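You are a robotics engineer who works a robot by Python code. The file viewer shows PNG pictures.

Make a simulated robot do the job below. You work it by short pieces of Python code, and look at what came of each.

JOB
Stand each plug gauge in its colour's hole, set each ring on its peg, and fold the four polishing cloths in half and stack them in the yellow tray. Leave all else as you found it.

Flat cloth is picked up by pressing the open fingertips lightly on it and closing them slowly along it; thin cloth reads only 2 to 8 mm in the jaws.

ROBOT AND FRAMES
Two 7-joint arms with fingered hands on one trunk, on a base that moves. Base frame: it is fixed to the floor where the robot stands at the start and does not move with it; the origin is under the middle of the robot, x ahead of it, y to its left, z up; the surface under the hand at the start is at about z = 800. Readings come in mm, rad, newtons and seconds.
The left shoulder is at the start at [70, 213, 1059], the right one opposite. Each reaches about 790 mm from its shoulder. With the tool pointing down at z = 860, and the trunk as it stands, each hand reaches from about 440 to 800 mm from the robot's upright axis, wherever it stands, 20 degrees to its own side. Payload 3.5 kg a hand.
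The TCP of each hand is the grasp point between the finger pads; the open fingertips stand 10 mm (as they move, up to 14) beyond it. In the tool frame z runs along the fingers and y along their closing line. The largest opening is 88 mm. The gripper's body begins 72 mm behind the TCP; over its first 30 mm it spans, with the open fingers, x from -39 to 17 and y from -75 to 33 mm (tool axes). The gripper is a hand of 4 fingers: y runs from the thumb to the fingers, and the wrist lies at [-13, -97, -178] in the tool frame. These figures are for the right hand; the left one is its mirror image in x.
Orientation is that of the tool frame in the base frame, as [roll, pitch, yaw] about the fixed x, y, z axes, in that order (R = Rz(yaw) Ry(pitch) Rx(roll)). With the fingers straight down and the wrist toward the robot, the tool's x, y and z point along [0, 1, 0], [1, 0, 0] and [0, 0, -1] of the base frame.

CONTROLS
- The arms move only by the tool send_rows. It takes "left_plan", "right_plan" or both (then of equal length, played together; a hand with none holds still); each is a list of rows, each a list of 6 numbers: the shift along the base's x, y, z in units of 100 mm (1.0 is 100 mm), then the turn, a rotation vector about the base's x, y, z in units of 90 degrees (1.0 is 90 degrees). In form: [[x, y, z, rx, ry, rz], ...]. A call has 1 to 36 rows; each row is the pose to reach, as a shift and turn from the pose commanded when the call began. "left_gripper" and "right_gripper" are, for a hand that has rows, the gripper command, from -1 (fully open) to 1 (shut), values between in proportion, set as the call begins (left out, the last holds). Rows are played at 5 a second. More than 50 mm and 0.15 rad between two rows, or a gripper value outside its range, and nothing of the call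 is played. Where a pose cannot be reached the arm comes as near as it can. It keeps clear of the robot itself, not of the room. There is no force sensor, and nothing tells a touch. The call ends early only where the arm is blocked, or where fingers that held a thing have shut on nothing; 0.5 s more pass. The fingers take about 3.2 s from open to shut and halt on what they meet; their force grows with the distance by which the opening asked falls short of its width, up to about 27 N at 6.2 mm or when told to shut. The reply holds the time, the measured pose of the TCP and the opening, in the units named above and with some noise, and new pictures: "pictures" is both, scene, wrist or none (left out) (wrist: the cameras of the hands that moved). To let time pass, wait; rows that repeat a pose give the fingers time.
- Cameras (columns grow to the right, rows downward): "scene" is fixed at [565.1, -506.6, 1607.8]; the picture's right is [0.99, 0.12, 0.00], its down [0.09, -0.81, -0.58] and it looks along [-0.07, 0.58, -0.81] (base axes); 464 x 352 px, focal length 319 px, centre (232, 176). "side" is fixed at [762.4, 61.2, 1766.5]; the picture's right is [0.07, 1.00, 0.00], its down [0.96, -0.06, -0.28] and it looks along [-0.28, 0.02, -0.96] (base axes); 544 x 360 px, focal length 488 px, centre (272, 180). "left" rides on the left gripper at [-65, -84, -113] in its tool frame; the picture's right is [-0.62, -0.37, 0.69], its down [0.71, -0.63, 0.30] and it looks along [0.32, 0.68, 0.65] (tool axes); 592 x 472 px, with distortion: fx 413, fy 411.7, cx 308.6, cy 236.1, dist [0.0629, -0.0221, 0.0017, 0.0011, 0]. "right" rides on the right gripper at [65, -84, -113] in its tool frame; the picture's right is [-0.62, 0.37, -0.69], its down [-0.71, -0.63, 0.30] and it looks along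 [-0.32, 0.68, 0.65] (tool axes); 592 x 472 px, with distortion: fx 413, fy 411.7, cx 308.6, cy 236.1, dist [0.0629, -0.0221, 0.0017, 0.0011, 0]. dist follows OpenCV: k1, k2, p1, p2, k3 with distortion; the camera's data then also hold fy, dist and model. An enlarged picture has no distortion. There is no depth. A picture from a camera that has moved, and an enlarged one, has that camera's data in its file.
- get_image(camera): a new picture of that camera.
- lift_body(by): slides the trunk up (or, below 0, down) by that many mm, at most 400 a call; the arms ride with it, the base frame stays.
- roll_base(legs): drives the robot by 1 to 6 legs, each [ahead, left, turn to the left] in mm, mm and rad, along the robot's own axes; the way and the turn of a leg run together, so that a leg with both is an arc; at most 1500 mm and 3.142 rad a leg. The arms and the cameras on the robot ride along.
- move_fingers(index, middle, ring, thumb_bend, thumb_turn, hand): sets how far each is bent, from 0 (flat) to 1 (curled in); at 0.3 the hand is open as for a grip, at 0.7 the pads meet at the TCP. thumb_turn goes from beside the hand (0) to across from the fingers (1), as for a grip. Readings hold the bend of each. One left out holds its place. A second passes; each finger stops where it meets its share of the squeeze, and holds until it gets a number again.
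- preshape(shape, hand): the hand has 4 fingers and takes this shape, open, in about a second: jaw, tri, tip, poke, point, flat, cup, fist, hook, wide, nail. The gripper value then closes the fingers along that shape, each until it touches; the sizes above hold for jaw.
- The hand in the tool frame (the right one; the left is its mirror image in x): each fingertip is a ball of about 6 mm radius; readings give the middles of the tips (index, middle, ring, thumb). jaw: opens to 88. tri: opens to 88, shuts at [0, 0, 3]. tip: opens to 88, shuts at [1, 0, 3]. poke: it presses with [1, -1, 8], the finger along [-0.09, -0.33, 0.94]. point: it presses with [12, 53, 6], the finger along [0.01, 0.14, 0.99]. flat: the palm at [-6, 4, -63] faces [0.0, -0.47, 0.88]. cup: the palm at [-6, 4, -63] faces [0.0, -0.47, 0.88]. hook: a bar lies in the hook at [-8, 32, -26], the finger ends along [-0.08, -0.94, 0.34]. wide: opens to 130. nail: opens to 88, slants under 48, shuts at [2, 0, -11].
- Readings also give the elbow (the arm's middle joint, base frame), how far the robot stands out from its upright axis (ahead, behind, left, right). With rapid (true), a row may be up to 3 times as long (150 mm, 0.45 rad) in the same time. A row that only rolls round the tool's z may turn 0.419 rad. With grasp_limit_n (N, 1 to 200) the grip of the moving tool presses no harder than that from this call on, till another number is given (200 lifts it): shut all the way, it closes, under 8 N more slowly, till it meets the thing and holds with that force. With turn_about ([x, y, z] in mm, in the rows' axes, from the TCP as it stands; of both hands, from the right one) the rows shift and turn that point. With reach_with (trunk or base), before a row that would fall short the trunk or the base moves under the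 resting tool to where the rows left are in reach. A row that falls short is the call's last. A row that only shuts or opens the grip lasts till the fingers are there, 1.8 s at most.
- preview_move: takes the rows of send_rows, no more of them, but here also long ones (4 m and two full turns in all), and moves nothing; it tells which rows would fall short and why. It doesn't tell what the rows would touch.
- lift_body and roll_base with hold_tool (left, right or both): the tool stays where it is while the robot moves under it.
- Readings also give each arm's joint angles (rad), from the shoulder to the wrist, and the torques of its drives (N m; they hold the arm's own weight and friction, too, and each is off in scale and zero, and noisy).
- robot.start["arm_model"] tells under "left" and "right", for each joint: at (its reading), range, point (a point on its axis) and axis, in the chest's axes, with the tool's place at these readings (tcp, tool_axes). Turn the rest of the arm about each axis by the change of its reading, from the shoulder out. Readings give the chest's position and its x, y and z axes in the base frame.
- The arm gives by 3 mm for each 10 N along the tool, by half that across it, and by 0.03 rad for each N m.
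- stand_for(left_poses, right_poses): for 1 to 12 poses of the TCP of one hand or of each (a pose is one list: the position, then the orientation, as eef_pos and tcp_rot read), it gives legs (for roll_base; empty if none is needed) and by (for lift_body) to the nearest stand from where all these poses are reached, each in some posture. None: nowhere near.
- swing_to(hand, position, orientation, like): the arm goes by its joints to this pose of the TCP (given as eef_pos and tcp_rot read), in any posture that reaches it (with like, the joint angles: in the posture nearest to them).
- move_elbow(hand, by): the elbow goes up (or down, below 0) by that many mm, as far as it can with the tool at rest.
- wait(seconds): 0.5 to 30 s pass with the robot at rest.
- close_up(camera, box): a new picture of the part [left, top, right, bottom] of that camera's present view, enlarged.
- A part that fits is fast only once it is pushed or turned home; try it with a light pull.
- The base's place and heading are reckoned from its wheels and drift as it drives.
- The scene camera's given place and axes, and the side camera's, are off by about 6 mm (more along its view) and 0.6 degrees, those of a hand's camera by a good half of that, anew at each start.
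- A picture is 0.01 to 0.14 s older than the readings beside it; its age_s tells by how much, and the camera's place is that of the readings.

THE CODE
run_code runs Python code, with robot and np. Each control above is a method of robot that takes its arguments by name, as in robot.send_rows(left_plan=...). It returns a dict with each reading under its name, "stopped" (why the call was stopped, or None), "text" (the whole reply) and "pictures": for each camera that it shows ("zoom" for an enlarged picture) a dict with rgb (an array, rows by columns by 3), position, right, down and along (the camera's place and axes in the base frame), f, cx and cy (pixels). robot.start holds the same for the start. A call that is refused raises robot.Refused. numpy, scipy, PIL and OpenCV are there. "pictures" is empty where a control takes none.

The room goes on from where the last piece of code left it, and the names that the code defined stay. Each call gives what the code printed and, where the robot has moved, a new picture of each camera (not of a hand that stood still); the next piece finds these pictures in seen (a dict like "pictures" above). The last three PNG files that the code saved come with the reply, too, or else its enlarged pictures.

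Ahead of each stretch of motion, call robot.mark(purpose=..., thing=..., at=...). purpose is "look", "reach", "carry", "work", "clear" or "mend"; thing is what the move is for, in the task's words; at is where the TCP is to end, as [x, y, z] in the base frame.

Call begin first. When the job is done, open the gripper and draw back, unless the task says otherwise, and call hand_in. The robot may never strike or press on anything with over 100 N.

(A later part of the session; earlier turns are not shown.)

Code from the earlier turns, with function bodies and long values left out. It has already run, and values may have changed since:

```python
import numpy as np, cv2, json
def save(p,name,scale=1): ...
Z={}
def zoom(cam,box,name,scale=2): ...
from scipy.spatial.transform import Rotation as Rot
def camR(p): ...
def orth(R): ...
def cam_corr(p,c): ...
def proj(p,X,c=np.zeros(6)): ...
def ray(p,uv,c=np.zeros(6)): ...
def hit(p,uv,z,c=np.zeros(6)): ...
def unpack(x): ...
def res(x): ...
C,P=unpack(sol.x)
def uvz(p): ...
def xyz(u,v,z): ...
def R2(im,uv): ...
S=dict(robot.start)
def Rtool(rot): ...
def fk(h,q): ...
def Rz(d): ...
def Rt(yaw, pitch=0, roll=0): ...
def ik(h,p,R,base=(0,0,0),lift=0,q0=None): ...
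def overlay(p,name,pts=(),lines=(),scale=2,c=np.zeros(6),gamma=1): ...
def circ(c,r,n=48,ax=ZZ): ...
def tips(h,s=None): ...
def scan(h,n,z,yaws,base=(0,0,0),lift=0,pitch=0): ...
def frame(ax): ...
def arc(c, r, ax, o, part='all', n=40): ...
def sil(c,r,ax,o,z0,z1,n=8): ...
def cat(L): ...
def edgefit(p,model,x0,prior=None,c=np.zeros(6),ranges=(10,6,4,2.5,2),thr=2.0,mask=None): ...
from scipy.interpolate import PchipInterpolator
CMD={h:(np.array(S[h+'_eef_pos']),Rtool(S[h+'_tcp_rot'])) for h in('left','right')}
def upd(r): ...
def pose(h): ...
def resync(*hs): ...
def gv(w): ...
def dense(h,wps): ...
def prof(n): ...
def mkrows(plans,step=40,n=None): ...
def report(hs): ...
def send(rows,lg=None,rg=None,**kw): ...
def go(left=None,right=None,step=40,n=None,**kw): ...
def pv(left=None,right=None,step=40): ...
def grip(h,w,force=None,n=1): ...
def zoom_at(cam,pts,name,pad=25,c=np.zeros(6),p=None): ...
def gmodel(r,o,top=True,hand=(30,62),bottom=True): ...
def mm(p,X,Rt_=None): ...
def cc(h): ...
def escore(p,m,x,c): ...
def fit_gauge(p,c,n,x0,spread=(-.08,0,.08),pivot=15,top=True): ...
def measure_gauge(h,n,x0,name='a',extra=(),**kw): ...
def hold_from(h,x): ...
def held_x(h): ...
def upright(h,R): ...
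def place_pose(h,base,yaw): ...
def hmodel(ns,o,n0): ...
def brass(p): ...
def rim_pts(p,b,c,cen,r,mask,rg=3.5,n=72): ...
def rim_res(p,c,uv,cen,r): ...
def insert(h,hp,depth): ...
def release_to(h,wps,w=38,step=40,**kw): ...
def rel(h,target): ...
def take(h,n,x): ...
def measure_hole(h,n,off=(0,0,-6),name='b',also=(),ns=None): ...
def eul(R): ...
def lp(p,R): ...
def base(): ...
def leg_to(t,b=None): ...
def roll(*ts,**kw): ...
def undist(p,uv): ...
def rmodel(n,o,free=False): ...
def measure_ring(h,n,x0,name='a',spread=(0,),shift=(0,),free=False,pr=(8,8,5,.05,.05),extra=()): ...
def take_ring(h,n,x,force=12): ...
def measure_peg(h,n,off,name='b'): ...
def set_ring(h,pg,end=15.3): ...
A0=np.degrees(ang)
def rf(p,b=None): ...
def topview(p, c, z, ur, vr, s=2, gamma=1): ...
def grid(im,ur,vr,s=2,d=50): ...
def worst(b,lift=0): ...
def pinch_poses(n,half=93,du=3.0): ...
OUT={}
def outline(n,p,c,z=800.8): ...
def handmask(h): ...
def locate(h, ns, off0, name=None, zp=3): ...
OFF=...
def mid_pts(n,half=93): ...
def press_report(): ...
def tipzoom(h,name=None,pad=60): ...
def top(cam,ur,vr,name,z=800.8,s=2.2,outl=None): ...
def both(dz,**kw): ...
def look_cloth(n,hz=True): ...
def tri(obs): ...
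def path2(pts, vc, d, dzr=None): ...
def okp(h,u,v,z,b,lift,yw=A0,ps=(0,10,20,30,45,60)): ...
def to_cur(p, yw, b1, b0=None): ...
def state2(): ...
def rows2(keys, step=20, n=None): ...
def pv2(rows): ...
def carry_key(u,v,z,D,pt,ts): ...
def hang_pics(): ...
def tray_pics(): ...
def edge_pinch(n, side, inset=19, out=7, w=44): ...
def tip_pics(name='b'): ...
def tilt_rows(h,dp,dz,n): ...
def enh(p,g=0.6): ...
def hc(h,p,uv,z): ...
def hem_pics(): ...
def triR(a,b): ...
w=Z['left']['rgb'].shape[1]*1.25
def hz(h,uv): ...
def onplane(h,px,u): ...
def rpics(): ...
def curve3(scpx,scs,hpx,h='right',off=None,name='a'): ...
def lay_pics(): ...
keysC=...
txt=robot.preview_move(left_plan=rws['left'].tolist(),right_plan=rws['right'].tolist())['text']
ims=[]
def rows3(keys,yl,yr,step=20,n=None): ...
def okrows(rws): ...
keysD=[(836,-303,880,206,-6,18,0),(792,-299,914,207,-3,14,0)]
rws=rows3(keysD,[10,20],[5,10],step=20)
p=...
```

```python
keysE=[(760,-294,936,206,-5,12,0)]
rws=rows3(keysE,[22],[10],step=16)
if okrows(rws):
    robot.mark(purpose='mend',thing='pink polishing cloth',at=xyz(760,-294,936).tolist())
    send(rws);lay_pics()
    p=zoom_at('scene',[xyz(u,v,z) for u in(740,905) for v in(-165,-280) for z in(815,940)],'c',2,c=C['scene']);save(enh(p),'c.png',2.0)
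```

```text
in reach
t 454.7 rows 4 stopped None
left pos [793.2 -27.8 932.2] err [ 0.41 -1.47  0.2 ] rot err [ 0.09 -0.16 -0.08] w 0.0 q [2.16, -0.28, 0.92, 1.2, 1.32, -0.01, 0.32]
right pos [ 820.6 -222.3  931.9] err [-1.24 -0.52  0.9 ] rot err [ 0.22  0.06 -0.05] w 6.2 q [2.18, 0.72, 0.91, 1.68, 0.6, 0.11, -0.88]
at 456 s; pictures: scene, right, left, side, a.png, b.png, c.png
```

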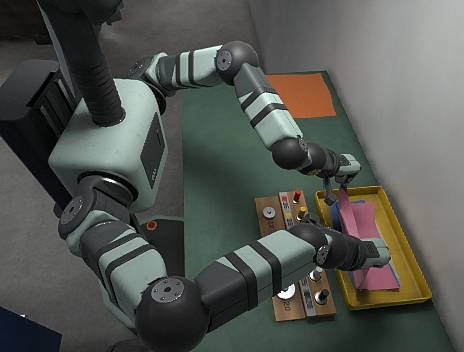

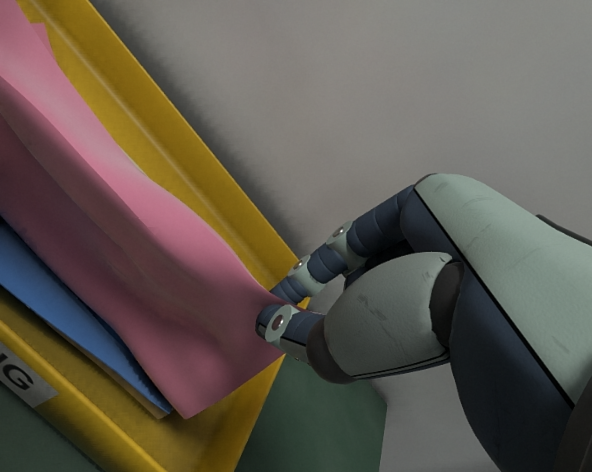

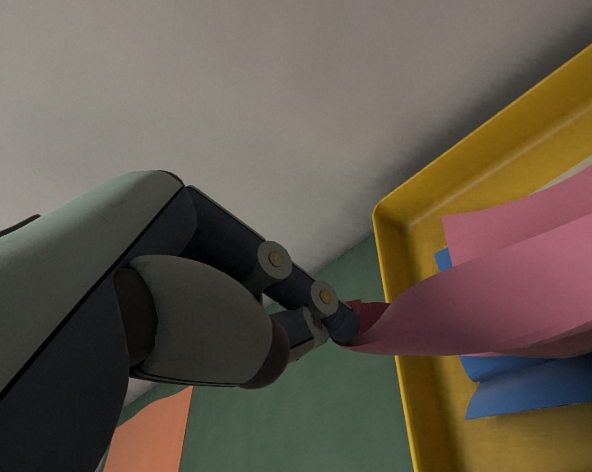

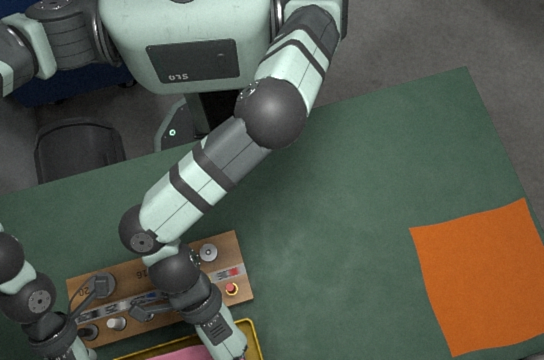

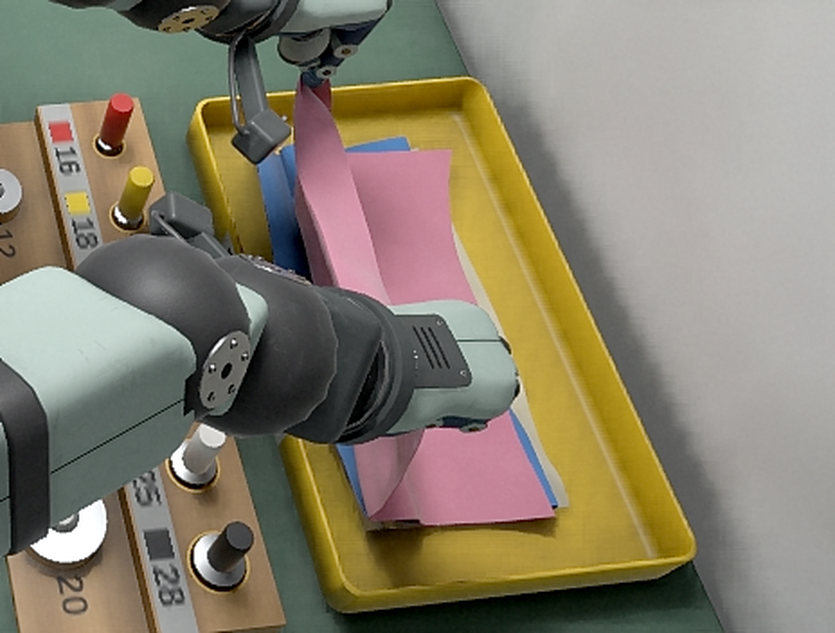

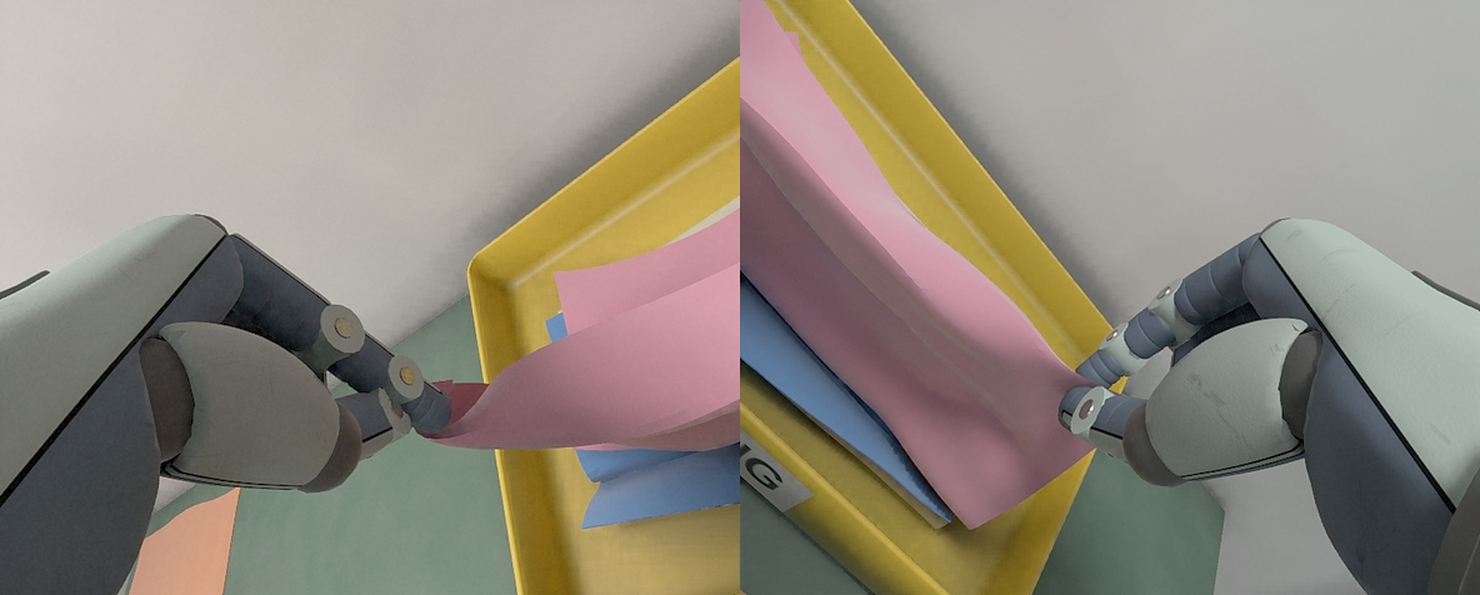

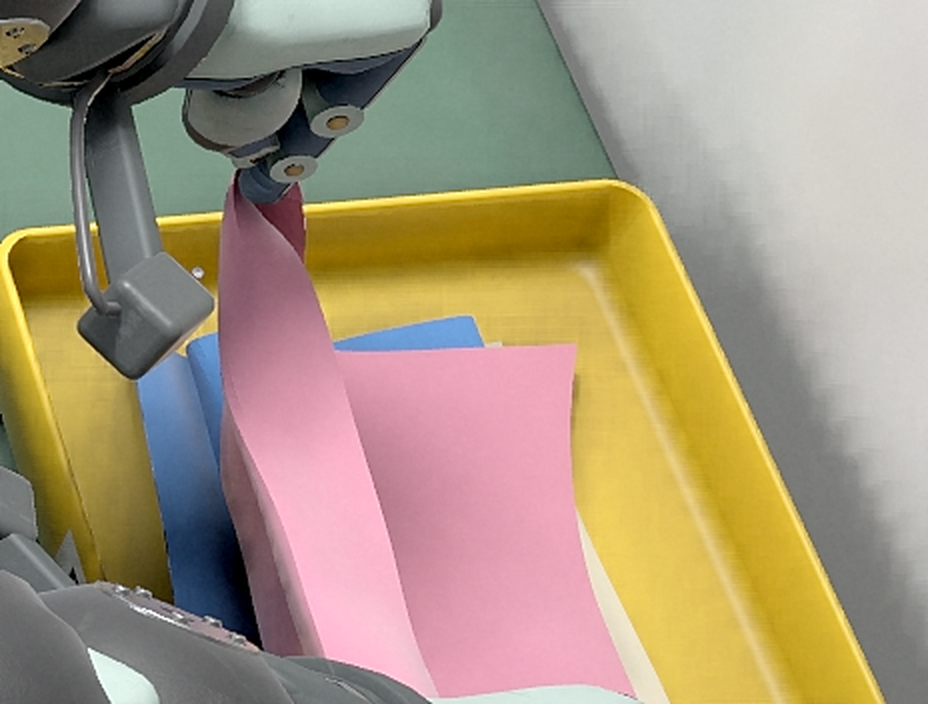

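```python
keysF=[(778,-294,917,206,-5.5,14,0),(803,-294,890,206,-6.5,17,0),(833,-296,858,206,-7.5,21,0)]
rws=rows3(keysF,[22,22,22],[10,10,10],step=16)
if okrows(rws):
    robot.mark(purpose='work',thing='pink polishing cloth',at=xyz(833,-296,858).tolist())
    send(rws);lay_pics()
    p=zoom_at('scene',[xyz(u,v,z) for u in(760,905) for v in(-165,-280) for z in(815,870)],'c',2,c=C['scene']);save(enh(p),'c.png',2.0)
```

```text
in reach
t 460.6 rows 10 stopped None
left pos [869.3 -12.4 854. ] err [ 0.43 -0.92  0.  ] rot err [ 0.   -0.    0.02] w 0.0 q [1.84, -0.37, 0.7, 0.84, 1.14, 0.19, 0.19]
right pos [ 889.1 -207.4  854.2] err [0.11 0.58 1.2 ] rot err [ 0.03 -0.11  0.1 ] w 6.2 q [1.89, 0.6, 0.87, 1.45, 0.26, 0.29, -0.97]
at 461 s; pictures: scene, right, left, side, a.png, b.png, c.png
```

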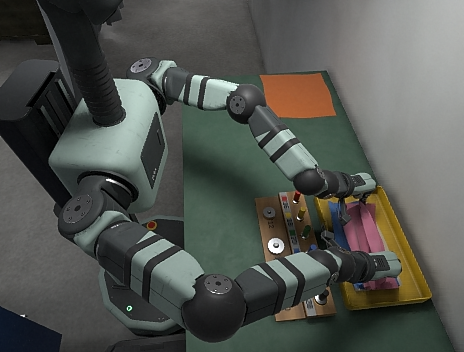

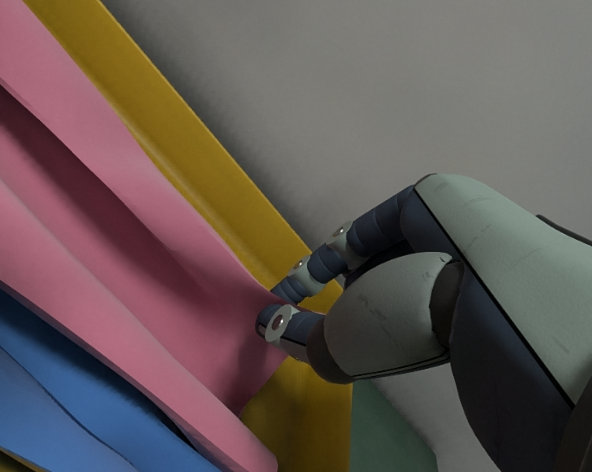

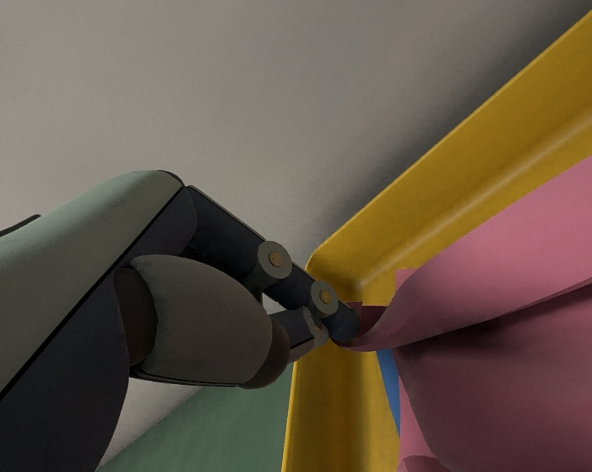

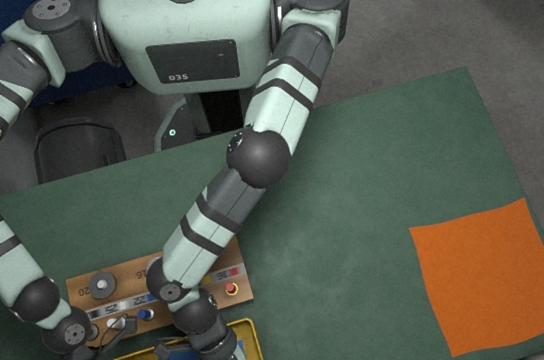

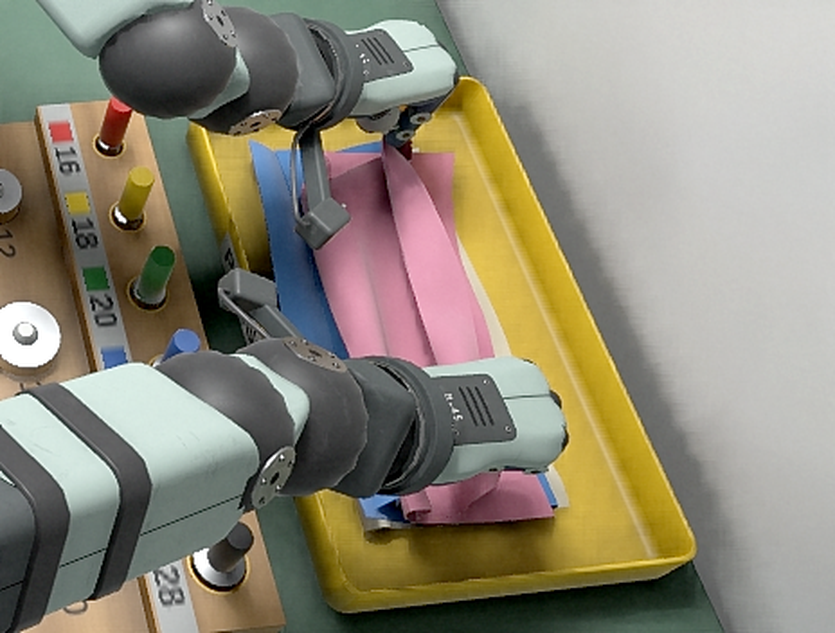

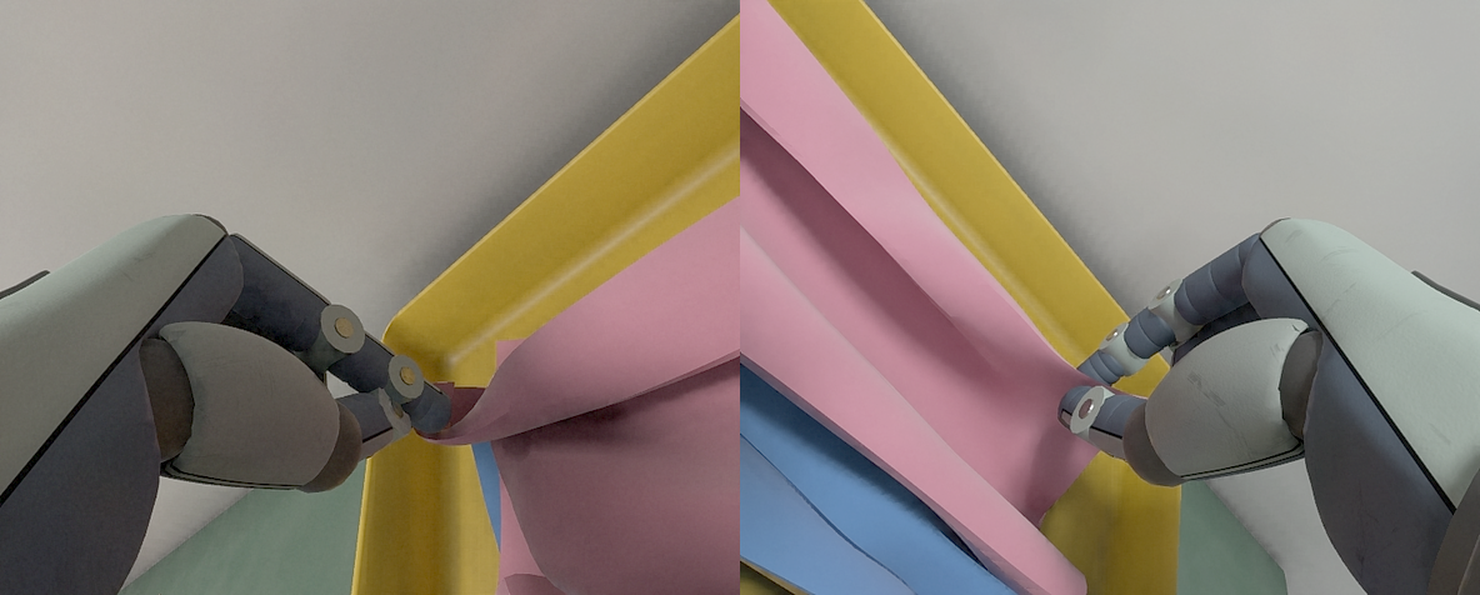

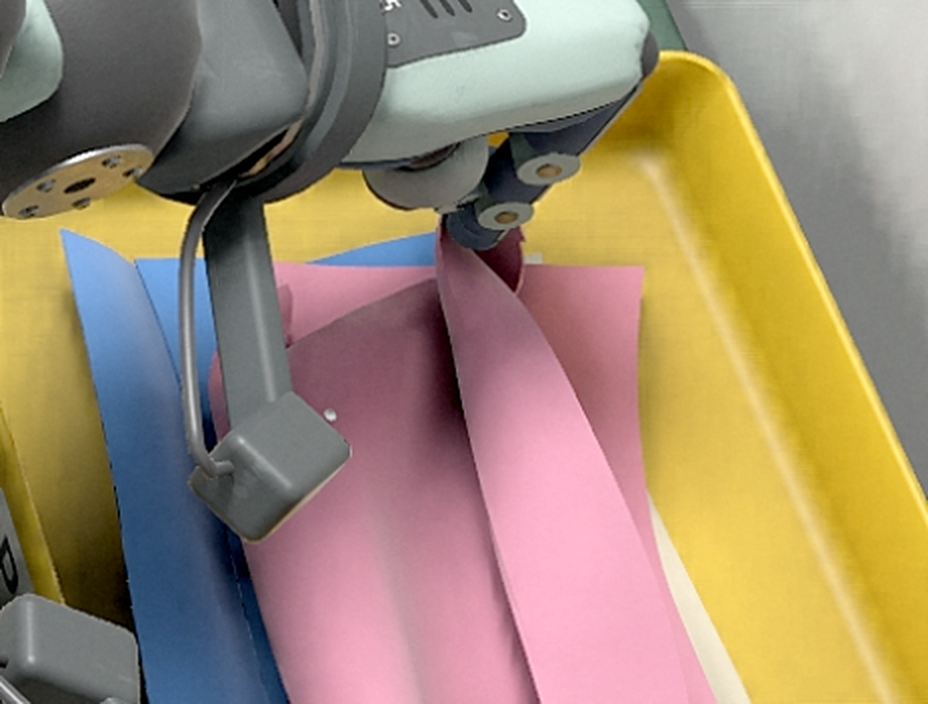

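```python
keysG=[(841,-302,849,206,-8,22,2),(846,-308,841,206,-8.5,23,4)]
rws=rows3(keysG,[22,22],[10,10],step=9)
if okrows(rws):
    robot.mark(purpose='work',thing='pink polishing cloth',at=xyz(846,-308,841).tolist())
    send(rws)
    robot.mark(purpose='clear',thing='pink polishing cloth',at=xyz(846,-308,841).tolist())
    both([0,0,0,0],lg=32,rg=32);resync()
    print(S['left_fingertips'],S['right_fingertips'])
    lay_pics()
    p=zoom_at('scene',[xyz(u,v,z) for u in(760,905) for v in(-165,-280) for z in(815,870)],'c',2,c=C['scene']);save(enh(p),'c.png',2.0)
```

```text
in reach
t 463.0 rows 6 stopped None
left pos [885.7 -21.2 839.1] err [-0.31 -1.07  0.1 ] rot err [-0.35  0.07  0.22] w 0.0 q [1.7, -0.4, 0.78, 0.6, 1.12, 0.31, 0.01]
right pos [ 901.9 -217.2  834.8] err [-0.64 -0.27  0.8 ] rot err [-0.22  0.17  0.13] w 6.2 q [1.82, 0.58, 0.85, 1.38, 0.17, 0.3, -1.0]
t 464.6 rows 4 stopped None
left pos [885.6 -21.  838.9] err [-0.41 -0.87 -0.1 ] rot err [-0.25  0.12  0.27] w 33.1 q [1.7, -0.4, 0.78, 0.6, 1.12, 0.31, 0.01]
right pos [ 901.9 -217.1  834.9] err [-0.64 -0.17  0.9 ] rot err [-0.22  0.17  0.13] w 33.3 q [1.82, 0.58, 0.85, 1.38, 0.17, 0.3, -1.0]
[[0.2, 22.5, 2.6], [6.9, -3.2, -38.2], [21.5, -6.0, -47.4], [0.2, -23.3, 2.0]] [[-0.5, 22.5, 2.6], [-6.5, -3.0, -39.7], [-20.3, -5.9, -45.7], [-0.2, -23.3, 2.0]]
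at 465 s; pictures: scene, right, left, side, a.png, b.png, c.png
```

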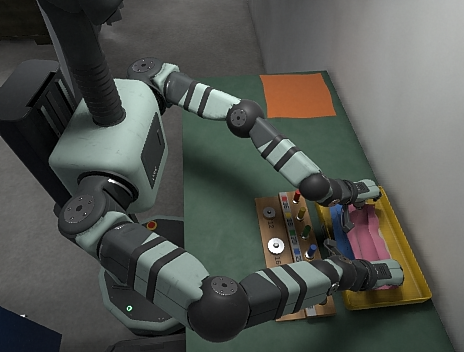

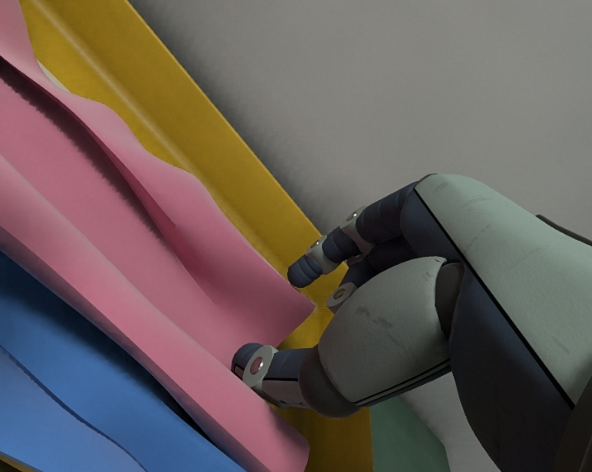

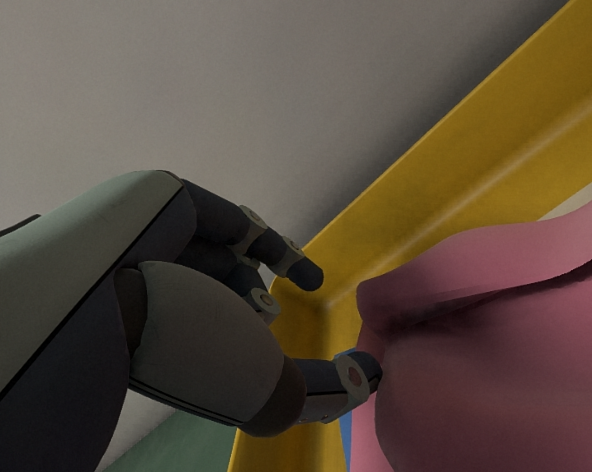

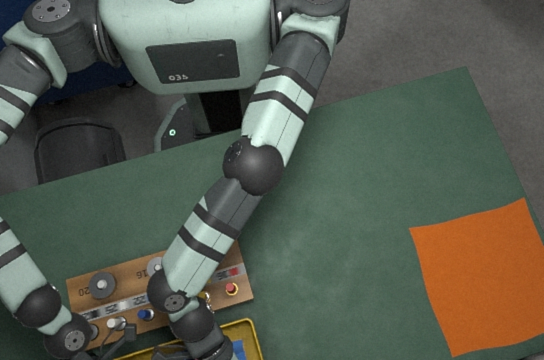

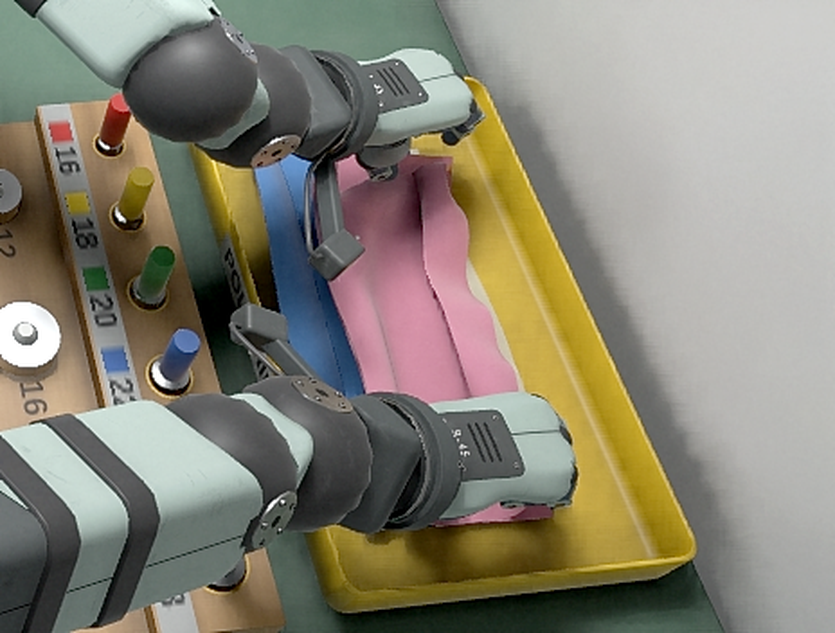

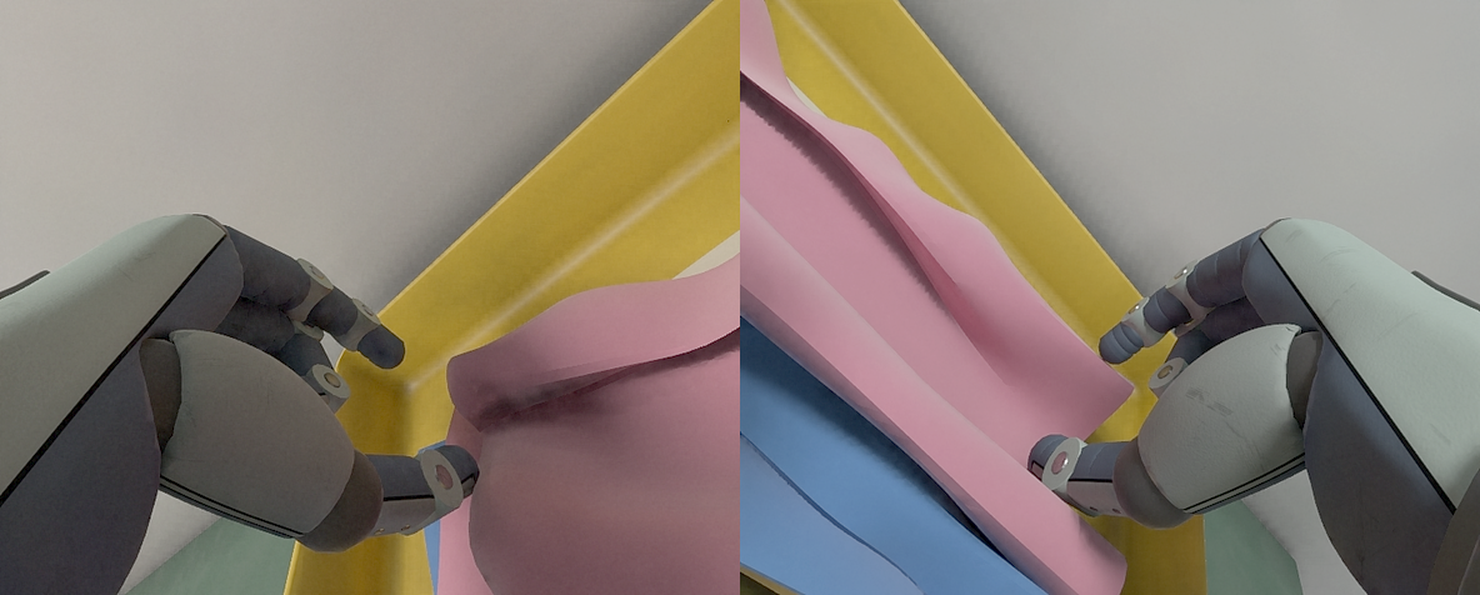

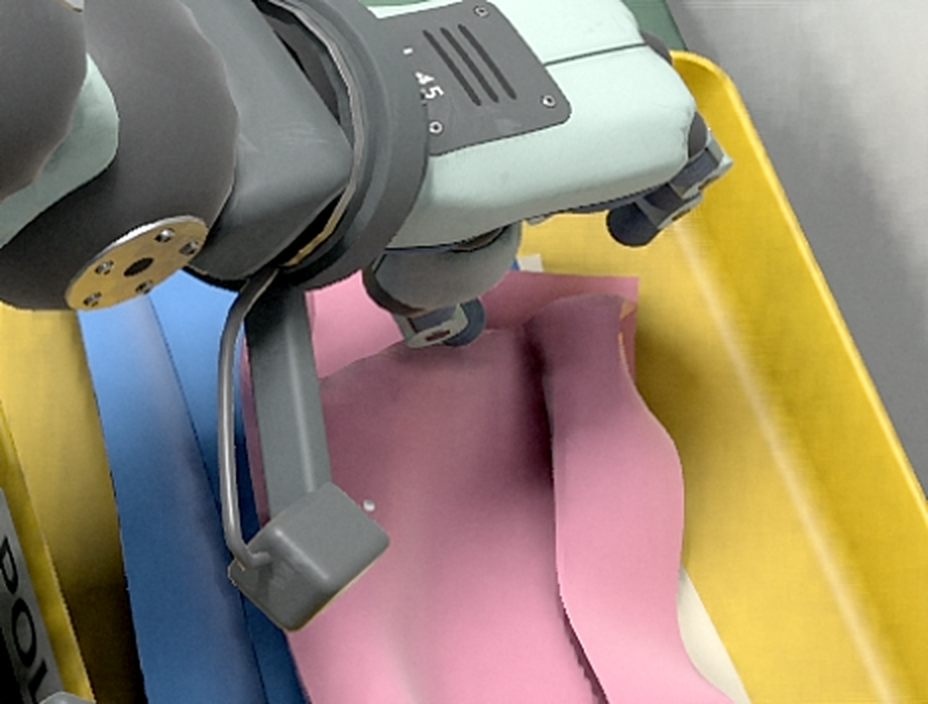

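```python
tL=xyz(858,-222,892)+OFF['left'];tR=xyz(800,-430,960)+OFF['right']
rws=mkrows({'left':[(CMD['left'][0]+[0,0,22],CMD['left'][1]),(tL,Rt(A0-6,18))],'right':[(CMD['right'][0]+[0,0,45],CMD['right'][1]),(tR,Rt(A0,12))]},30)
if okrows(rws):
    robot.mark(purpose='clear',thing='pink polishing cloth',at=tL.tolist())
    send(rws)
    p=zoom_at('scene',[xyz(u,v,z) for u in(745,915) for v in(-165,-440) for z in(810,845)],'a',2,c=C['scene']);save(enh(p),'a.png',2.4)
    ims=[]
    for h,b in(('left',[280,220,592,472]),('right',[0,100,460,472])):
        p=robot.close_up(camera=h,box=b)['pictures']['zoom'];Z[h]=p;ims.append(enh(p,0.7))
    H_=min(i.shape[0] for i in ims);save(np.hstack([i[:H_] for i in ims]),'b.png',1.25)
    p=zoom_at('scene',[xyz(u,v,z) for u in(780,905) for v in(-175,-275) for z in(815,840)],'c',2,c=C['scene']);save(enh(p),'c.png',2.0)
```

```text
in reach
t 467.1 rows 7 stopped None
left pos [886.5 -36.3 887.9] err [ 0.1   0.02 -0.1 ] rot err [-0.11 -0.04 -0.39] w 33.1 q [1.95, -0.15, 0.85, 1.05, 0.85, 0.24, -0.18]
right pos [ 877.3 -243.4  954.9] err [ 0.27  0.02 -0.1 ] rot err [ 0.28 -0.47 -0.26] w 33.3 q [2.14, 0.6, 0.91, 1.38, 0.61, -0.01, -0.88]
at 467 s; pictures: scene, right, left, side, a.png, b.png, c.png
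```

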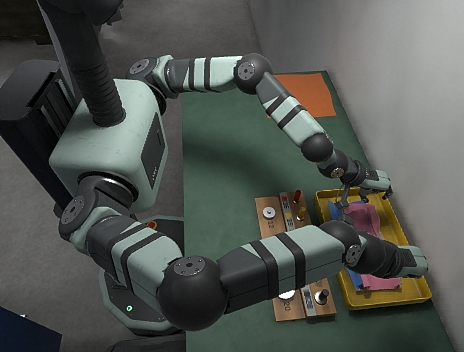

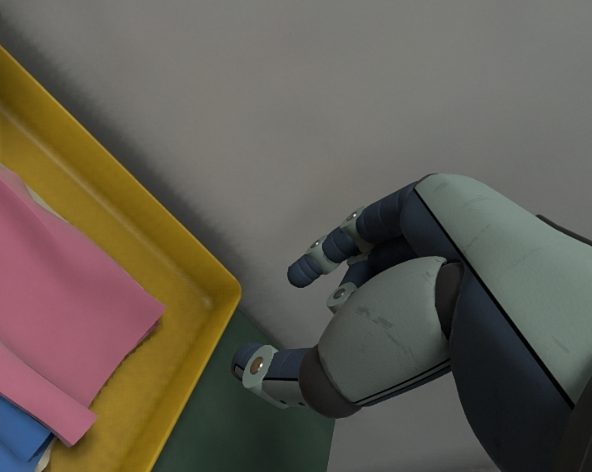

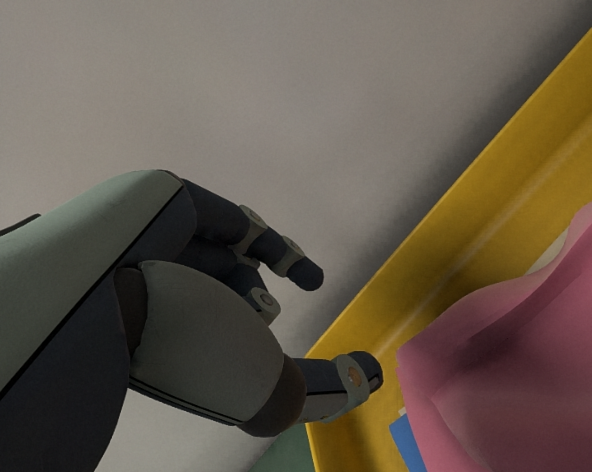

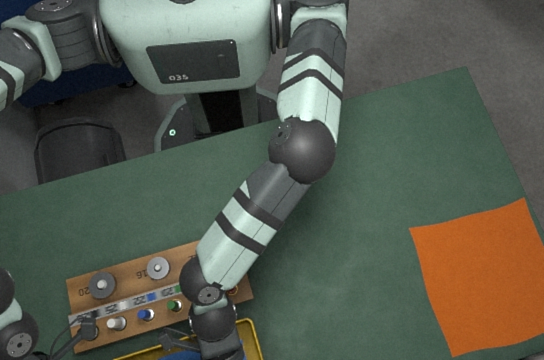

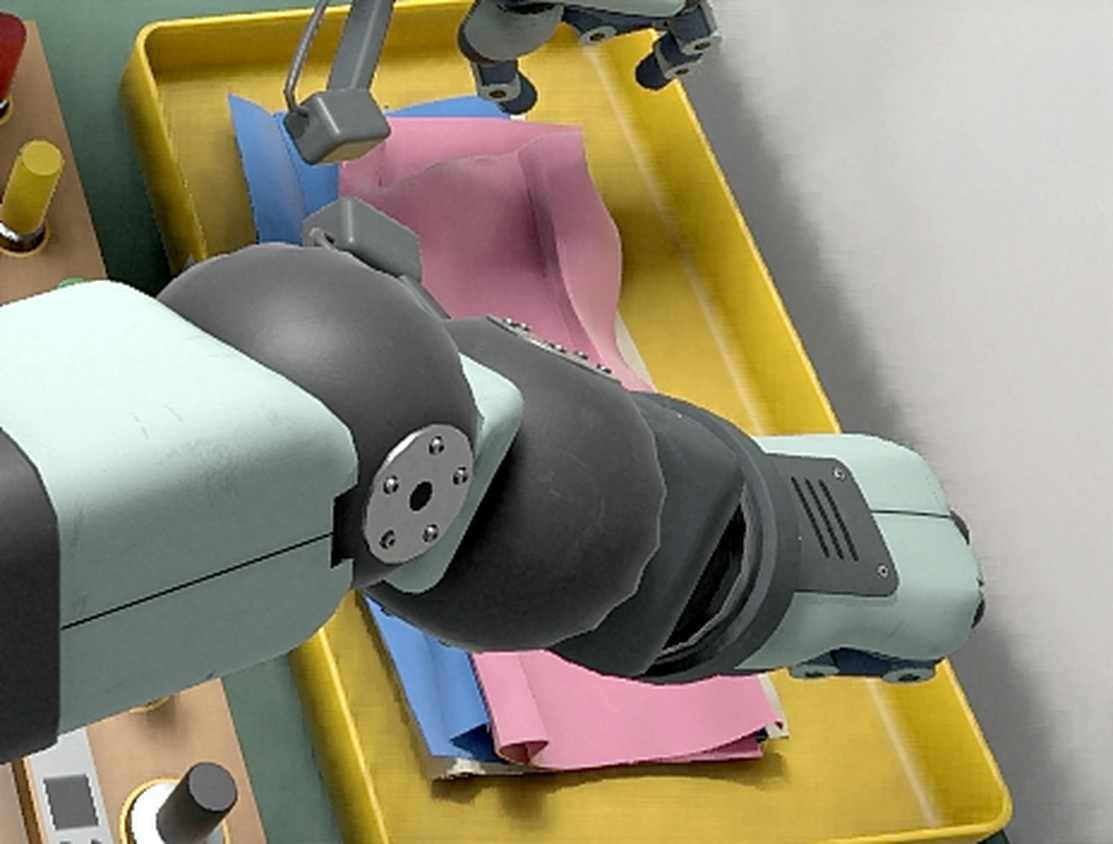

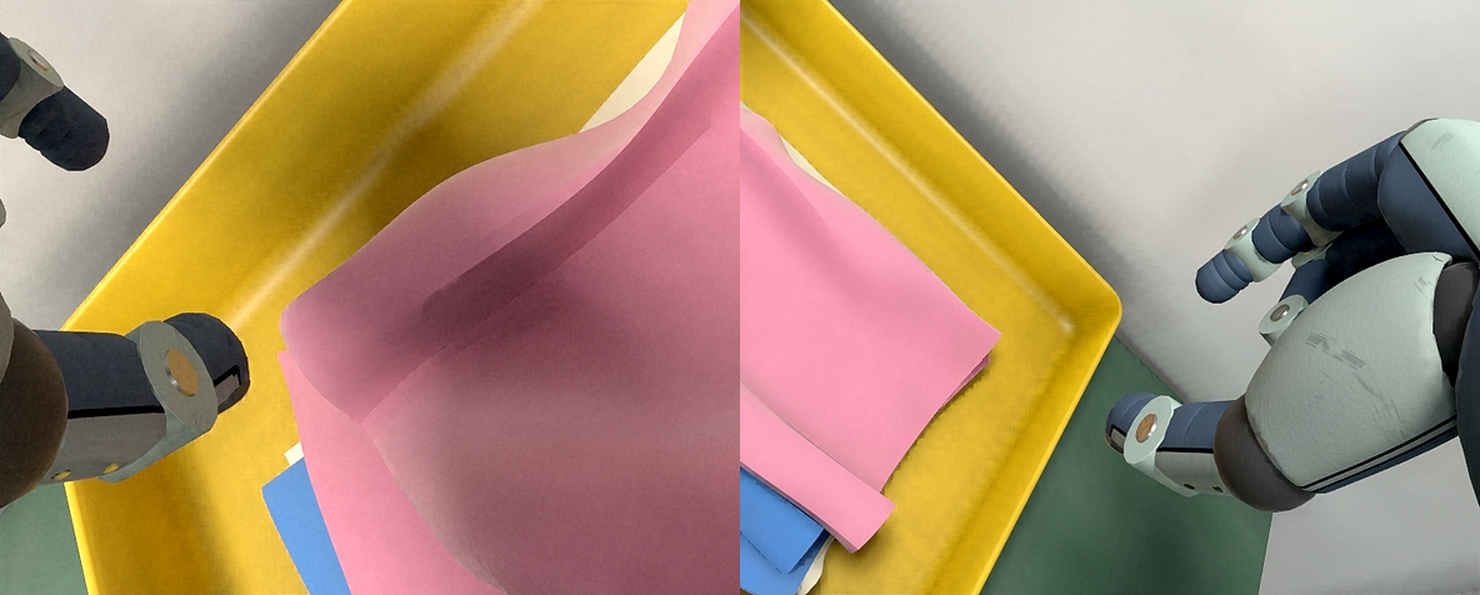

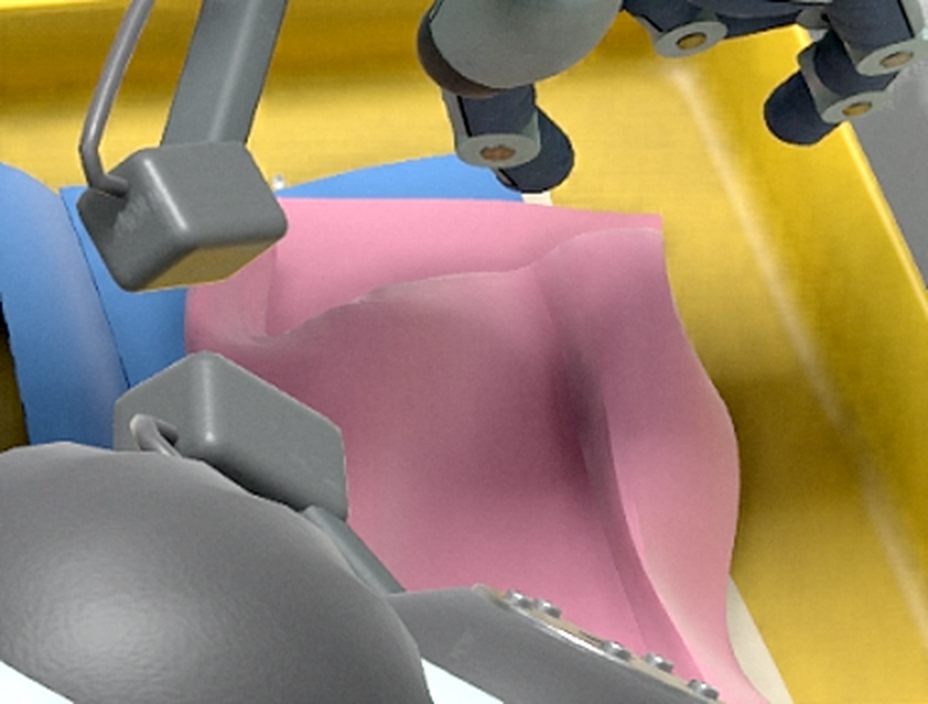

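```python
cL=cc('left')-np.r_[OFF['left'],0,0,0]
for nm,a,b in [('lower corner',(662,215),(279,353)),('roll end',(661,232),(283,318)),('crease',(533,268),(362,420)),('blue',(455,155),(263,488)),('crease2',(570,365),(425,305))]:
    X,e=tri([(Z['c'],np.array(a)/2.0,C['scene']),(Z['left'],np.array(b)/1.25,cL)]);print(nm,uvz(X),e)
curve3([(663,235),(668,290),(688,350),(722,405),(738,470),(733,540),(727,610),(738,670)],2.0,[(290,305),(340,268),(400,220),(460,175),(530,147),(590,130),(650,90)],h='left',off=OFF['left'],name='c')
print(uvz(OFF['left']),uvz(OFF['right']))
cR=cc('right')-np.r_[OFF['right'],0,0,0]
for nm,a,b in [('R top corner',(783,719),(1001,336)),('R lower corner',(762,757),(990,362)),('loop',(548,745),(895,505))]:
    X,e=tri([(Z['a'],np.array(a)/2.4,C['scene']),(Z['right'],(np.array(b)-[w,0])/1.25,cR)]);print(nm,uvz(X),e)
```

```text
lower corner [ 899.93 -194.52  809.78] [3.1, 3.1]
roll end [ 887.31 -208.2   828.57] [2.9, 2.9]
crease [ 865.06 -207.87  819.03] [2.6, 2.6]
blue [ 843.12 -199.79  850.15] [2.9, 2.9]
crease2 [ 853.76 -238.3   840.29] [1.1, 1.1]
(290, 305) told [ 884.7 -224.8  824. ] miss 0.1
(340, 268) told [ 884.3 -237.2  821.4] miss 0.0
(400, 220) told [ 892.7 -250.3  809.8] miss 0.1
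(460, 175) told [ 887.7 -265.9  811.3] miss 0.2
(530, 147) told [ 882.1 -279.   808.8] miss 0.2
(590, 130) told [ 881.2 -288.6  801.4] miss 0.0
(650, 90) told [ 873.3 -300.5  806.6] miss 3.7
[ -2. -11.  -4.] [ 0.7 -2.8 -5. ]
R top corner [ 864.84 -425.45  836.93] [3.3, 3.3]
R lower corner [ 861.9  -432.2   822.74] [2.6, 2.6]
loop [ 785.32 -426.83  846.48] [1.4, 1.4]
at 467 s; pictures: none, as the robot has not moved
```

```python
print({k:list(v.keys()) for k,v in OUT.items()})
tl_=tips('left')
for nm,t,px in (('index',tl_[0],(797,113)),('thumb',tl_[3],(545,160))):
    X=t-OFF['left'];print(nm,uvz(X),uvz(hit(Z['c'],np.array(px)/2.0,X[2],C['scene'])))
p=zoom_at('scene',[xyz(u,v,839) for u in(725,935) for v in(-140,-470)],'a',4,c=C['scene']);save(enh(p),'a.png',2.4)
ims=[]
for h in('left','right'):
    p=robot.close_up(camera=h,box=[0,0,592,472])['pictures']['zoom'];Z[h]=p;im=np.ascontiguousarray(enh(p,0.7)).astype(np.uint8)
    P_=np.array([xyz(925,v,839) for v in range(-460,-150,5)]+[xyz(u,v,839) for v in(-149,-461) for u in range(740,925,5)])+OFF[h]
    o,Rc=cam_corr(p,cc(h));keep=((P_-o)@Rc)[:,2]>30
    for q in proj(p,P_[keep],cc(h)):cv2.circle(im,(int(q[0]),int(q[1])),1,(255,0,0),-1)
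    ims.append(im)
save(np.hstack(ims),'b.png',1.25)
```

```text
{'cream': ['nlnr', 'flfr', 'nlfl', 'nrfr'], 'blue': ['nlnr', 'flfr', 'nlfl', 'nrfr'], 'orange': ['nlnr', 'flfr', 'nlfl', 'nrfr'], 'pink': ['nlnr', 'flfr', 'nlfl', 'nrfr']}
index [ 880.19 -224.27  896.39] [ 882.33 -220.38  896.39]
thumb [ 836.72 -219.42  882.79] [ 841.85 -217.67  882.79]
at 467 s; pictures: a.png, b.png
```

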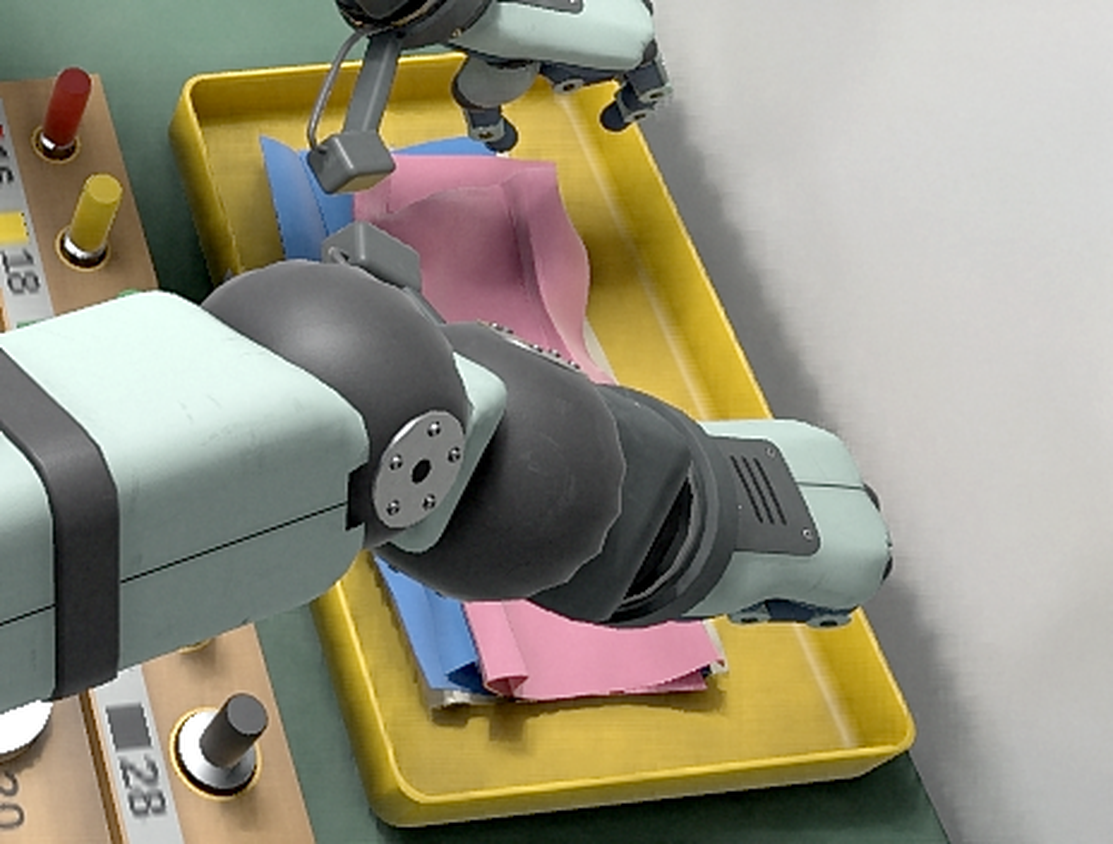

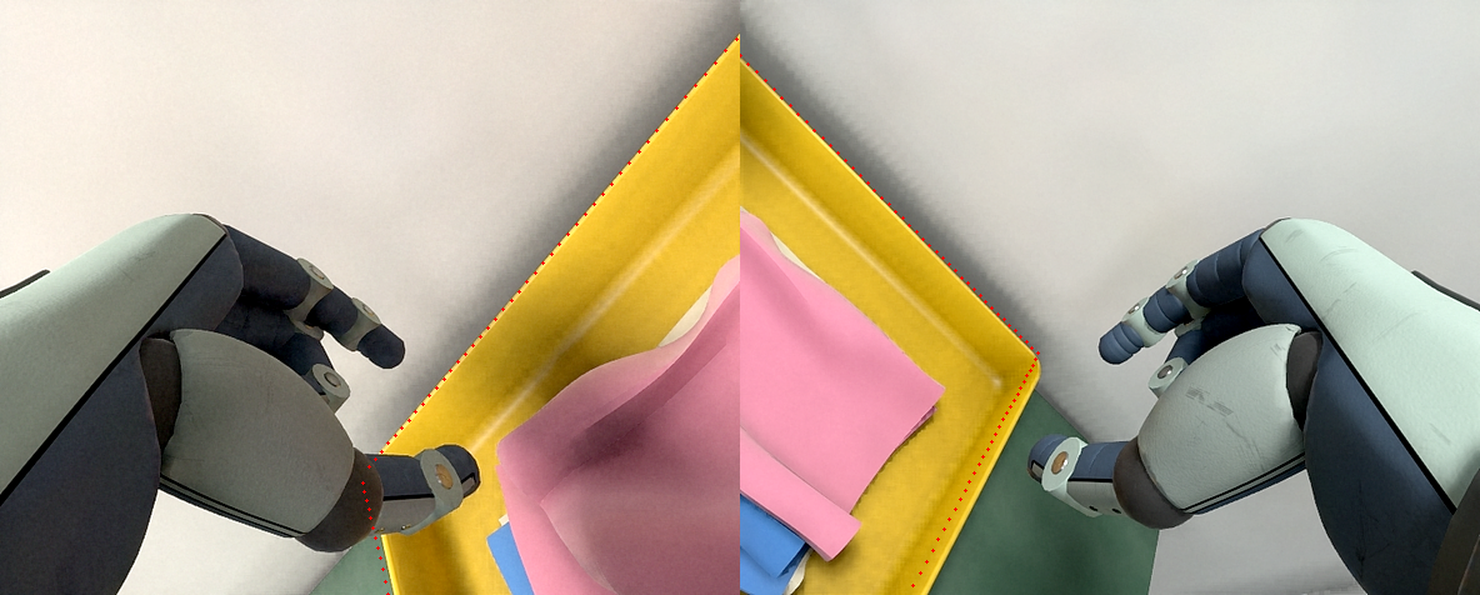

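```python
OFF['left']=OFF['left']+xyz(-3,-6,0);OFF['right']=OFF['right']+xyz(-3,-8,0)
pL=robot.close_up(camera='left',box=[280,220,592,472])['pictures']['zoom'];Z['left']=pL
cL=cc('left')-np.r_[OFF['left'],0,0,0]
for nm,a,b in [('lower corner',(662,215),(279,353)),('roll end',(661,232),(283,318)),('crease',(533,268),(362,420)),('crease2',(570,365),(425,305))]:
    X,e=tri([(Z['c'],np.array(a)/2.0,C['scene']),(Z['left'],np.array(b)/1.25,cL)]);print(nm,uvz(X),e)
curve3([(663,235),(668,290),(688,350),(722,405),(738,470),(733,540),(727,610),(738,670)],2.0,[(290,305),(340,268),(400,220),(460,175),(530,147),(590,130)],h='left',off=OFF['left'],name='c')
print(uvz(OFF['left']),uvz(OFF['right']))
```

```text
lower corner [ 901.49 -191.24  809.34] [0.4, 0.4]
roll end [ 889.35 -204.59  827.48] [0.2, 0.2]
crease [ 869.11 -202.84  814.97] [0.1, 0.1]
crease2 [ 859.28 -232.76  834.21] [1.5, 1.5]
(290, 305) told [ 881.9 -226.   826.8] miss 0.1
(340, 268) told [ 878.3 -239.1  827.3] miss 0.1
(400, 220) told [ 885.  -252.   817.6] miss 0.1
(460, 175) told [ 886.8 -266.1  812.3] miss 0.1
(530, 147) told [ 882.1 -279.   808.9] miss 0.1
(590, 130) told [ 879.6 -288.5  803.1] miss 0.2
[ -5. -17.  -4.] [ -2.3 -10.8  -5. ]
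at 467 s; pictures: 1056_zoom.png
```

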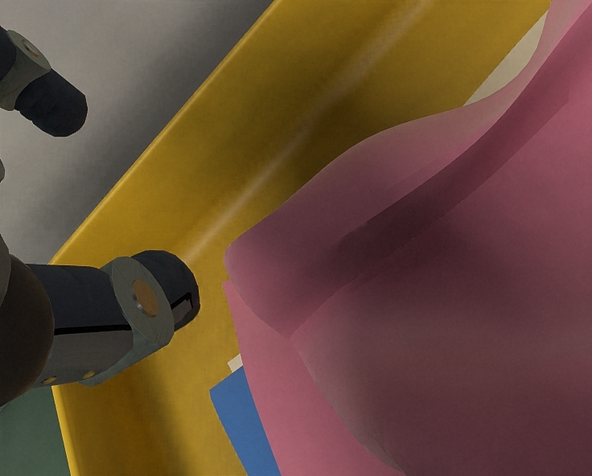

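```python
tL=xyz(785,-218,885)+OFF['left'];tR=xyz(787,-402,888)+OFF['right']
rws=mkrows({'left':[(tL,Rt(A0-8,8))],'right':[(tR,Rt(A0+4,8))]},26)
def fold_pics():
    p=zoom_at('scene',[xyz(u,v,z) for u in(745,915) for v in(-165,-440) for z in(810,860)],'a',2,c=C['scene']);save(enh(p),'a.png',2.4)
    ims=[]
    for h,b in(('left',[220,192,592,472]),('right',[0,192,372,472])):
        p=robot.close_up(camera=h,box=b)['pictures']['zoom'];Z[h]=p;ims.append(enh(p,0.7))
    save(np.hstack(ims),'b.png',1.25)
    p=zoom_at('scene',[xyz(u,v,z) for u in(755,850) for v in(-170,-275) for z in(815,850)],'c',2,c=C['scene']);save(enh(p),'c.png',2.0)
if okrows(rws):
    robot.mark(purpose='mend',thing='pink polishing cloth',at=tL.tolist())
    send(rws);fold_pics()
```

```text
in reach
t 468.7 rows 6 stopped None
left pos [813.3 -54.9 881.1] err [0.54 0.31 0.1 ] rot err [ 0.29 -0.09 -0.11] w 33.1 q [2.04, -0.11, 0.96, 1.3, 0.98, 0.16, -0.07]
right pos [ 856.9 -228.   882.6] err [-0.08 -0.51 -0.4 ] rot err [ 0.22 -0.35 -0.25] w 33.3 q [2.03, 0.61, 0.9, 1.44, 0.55, 0.04, -0.92]
at 469 s; pictures: scene, right, left, side, a.png, b.png, c.png
```

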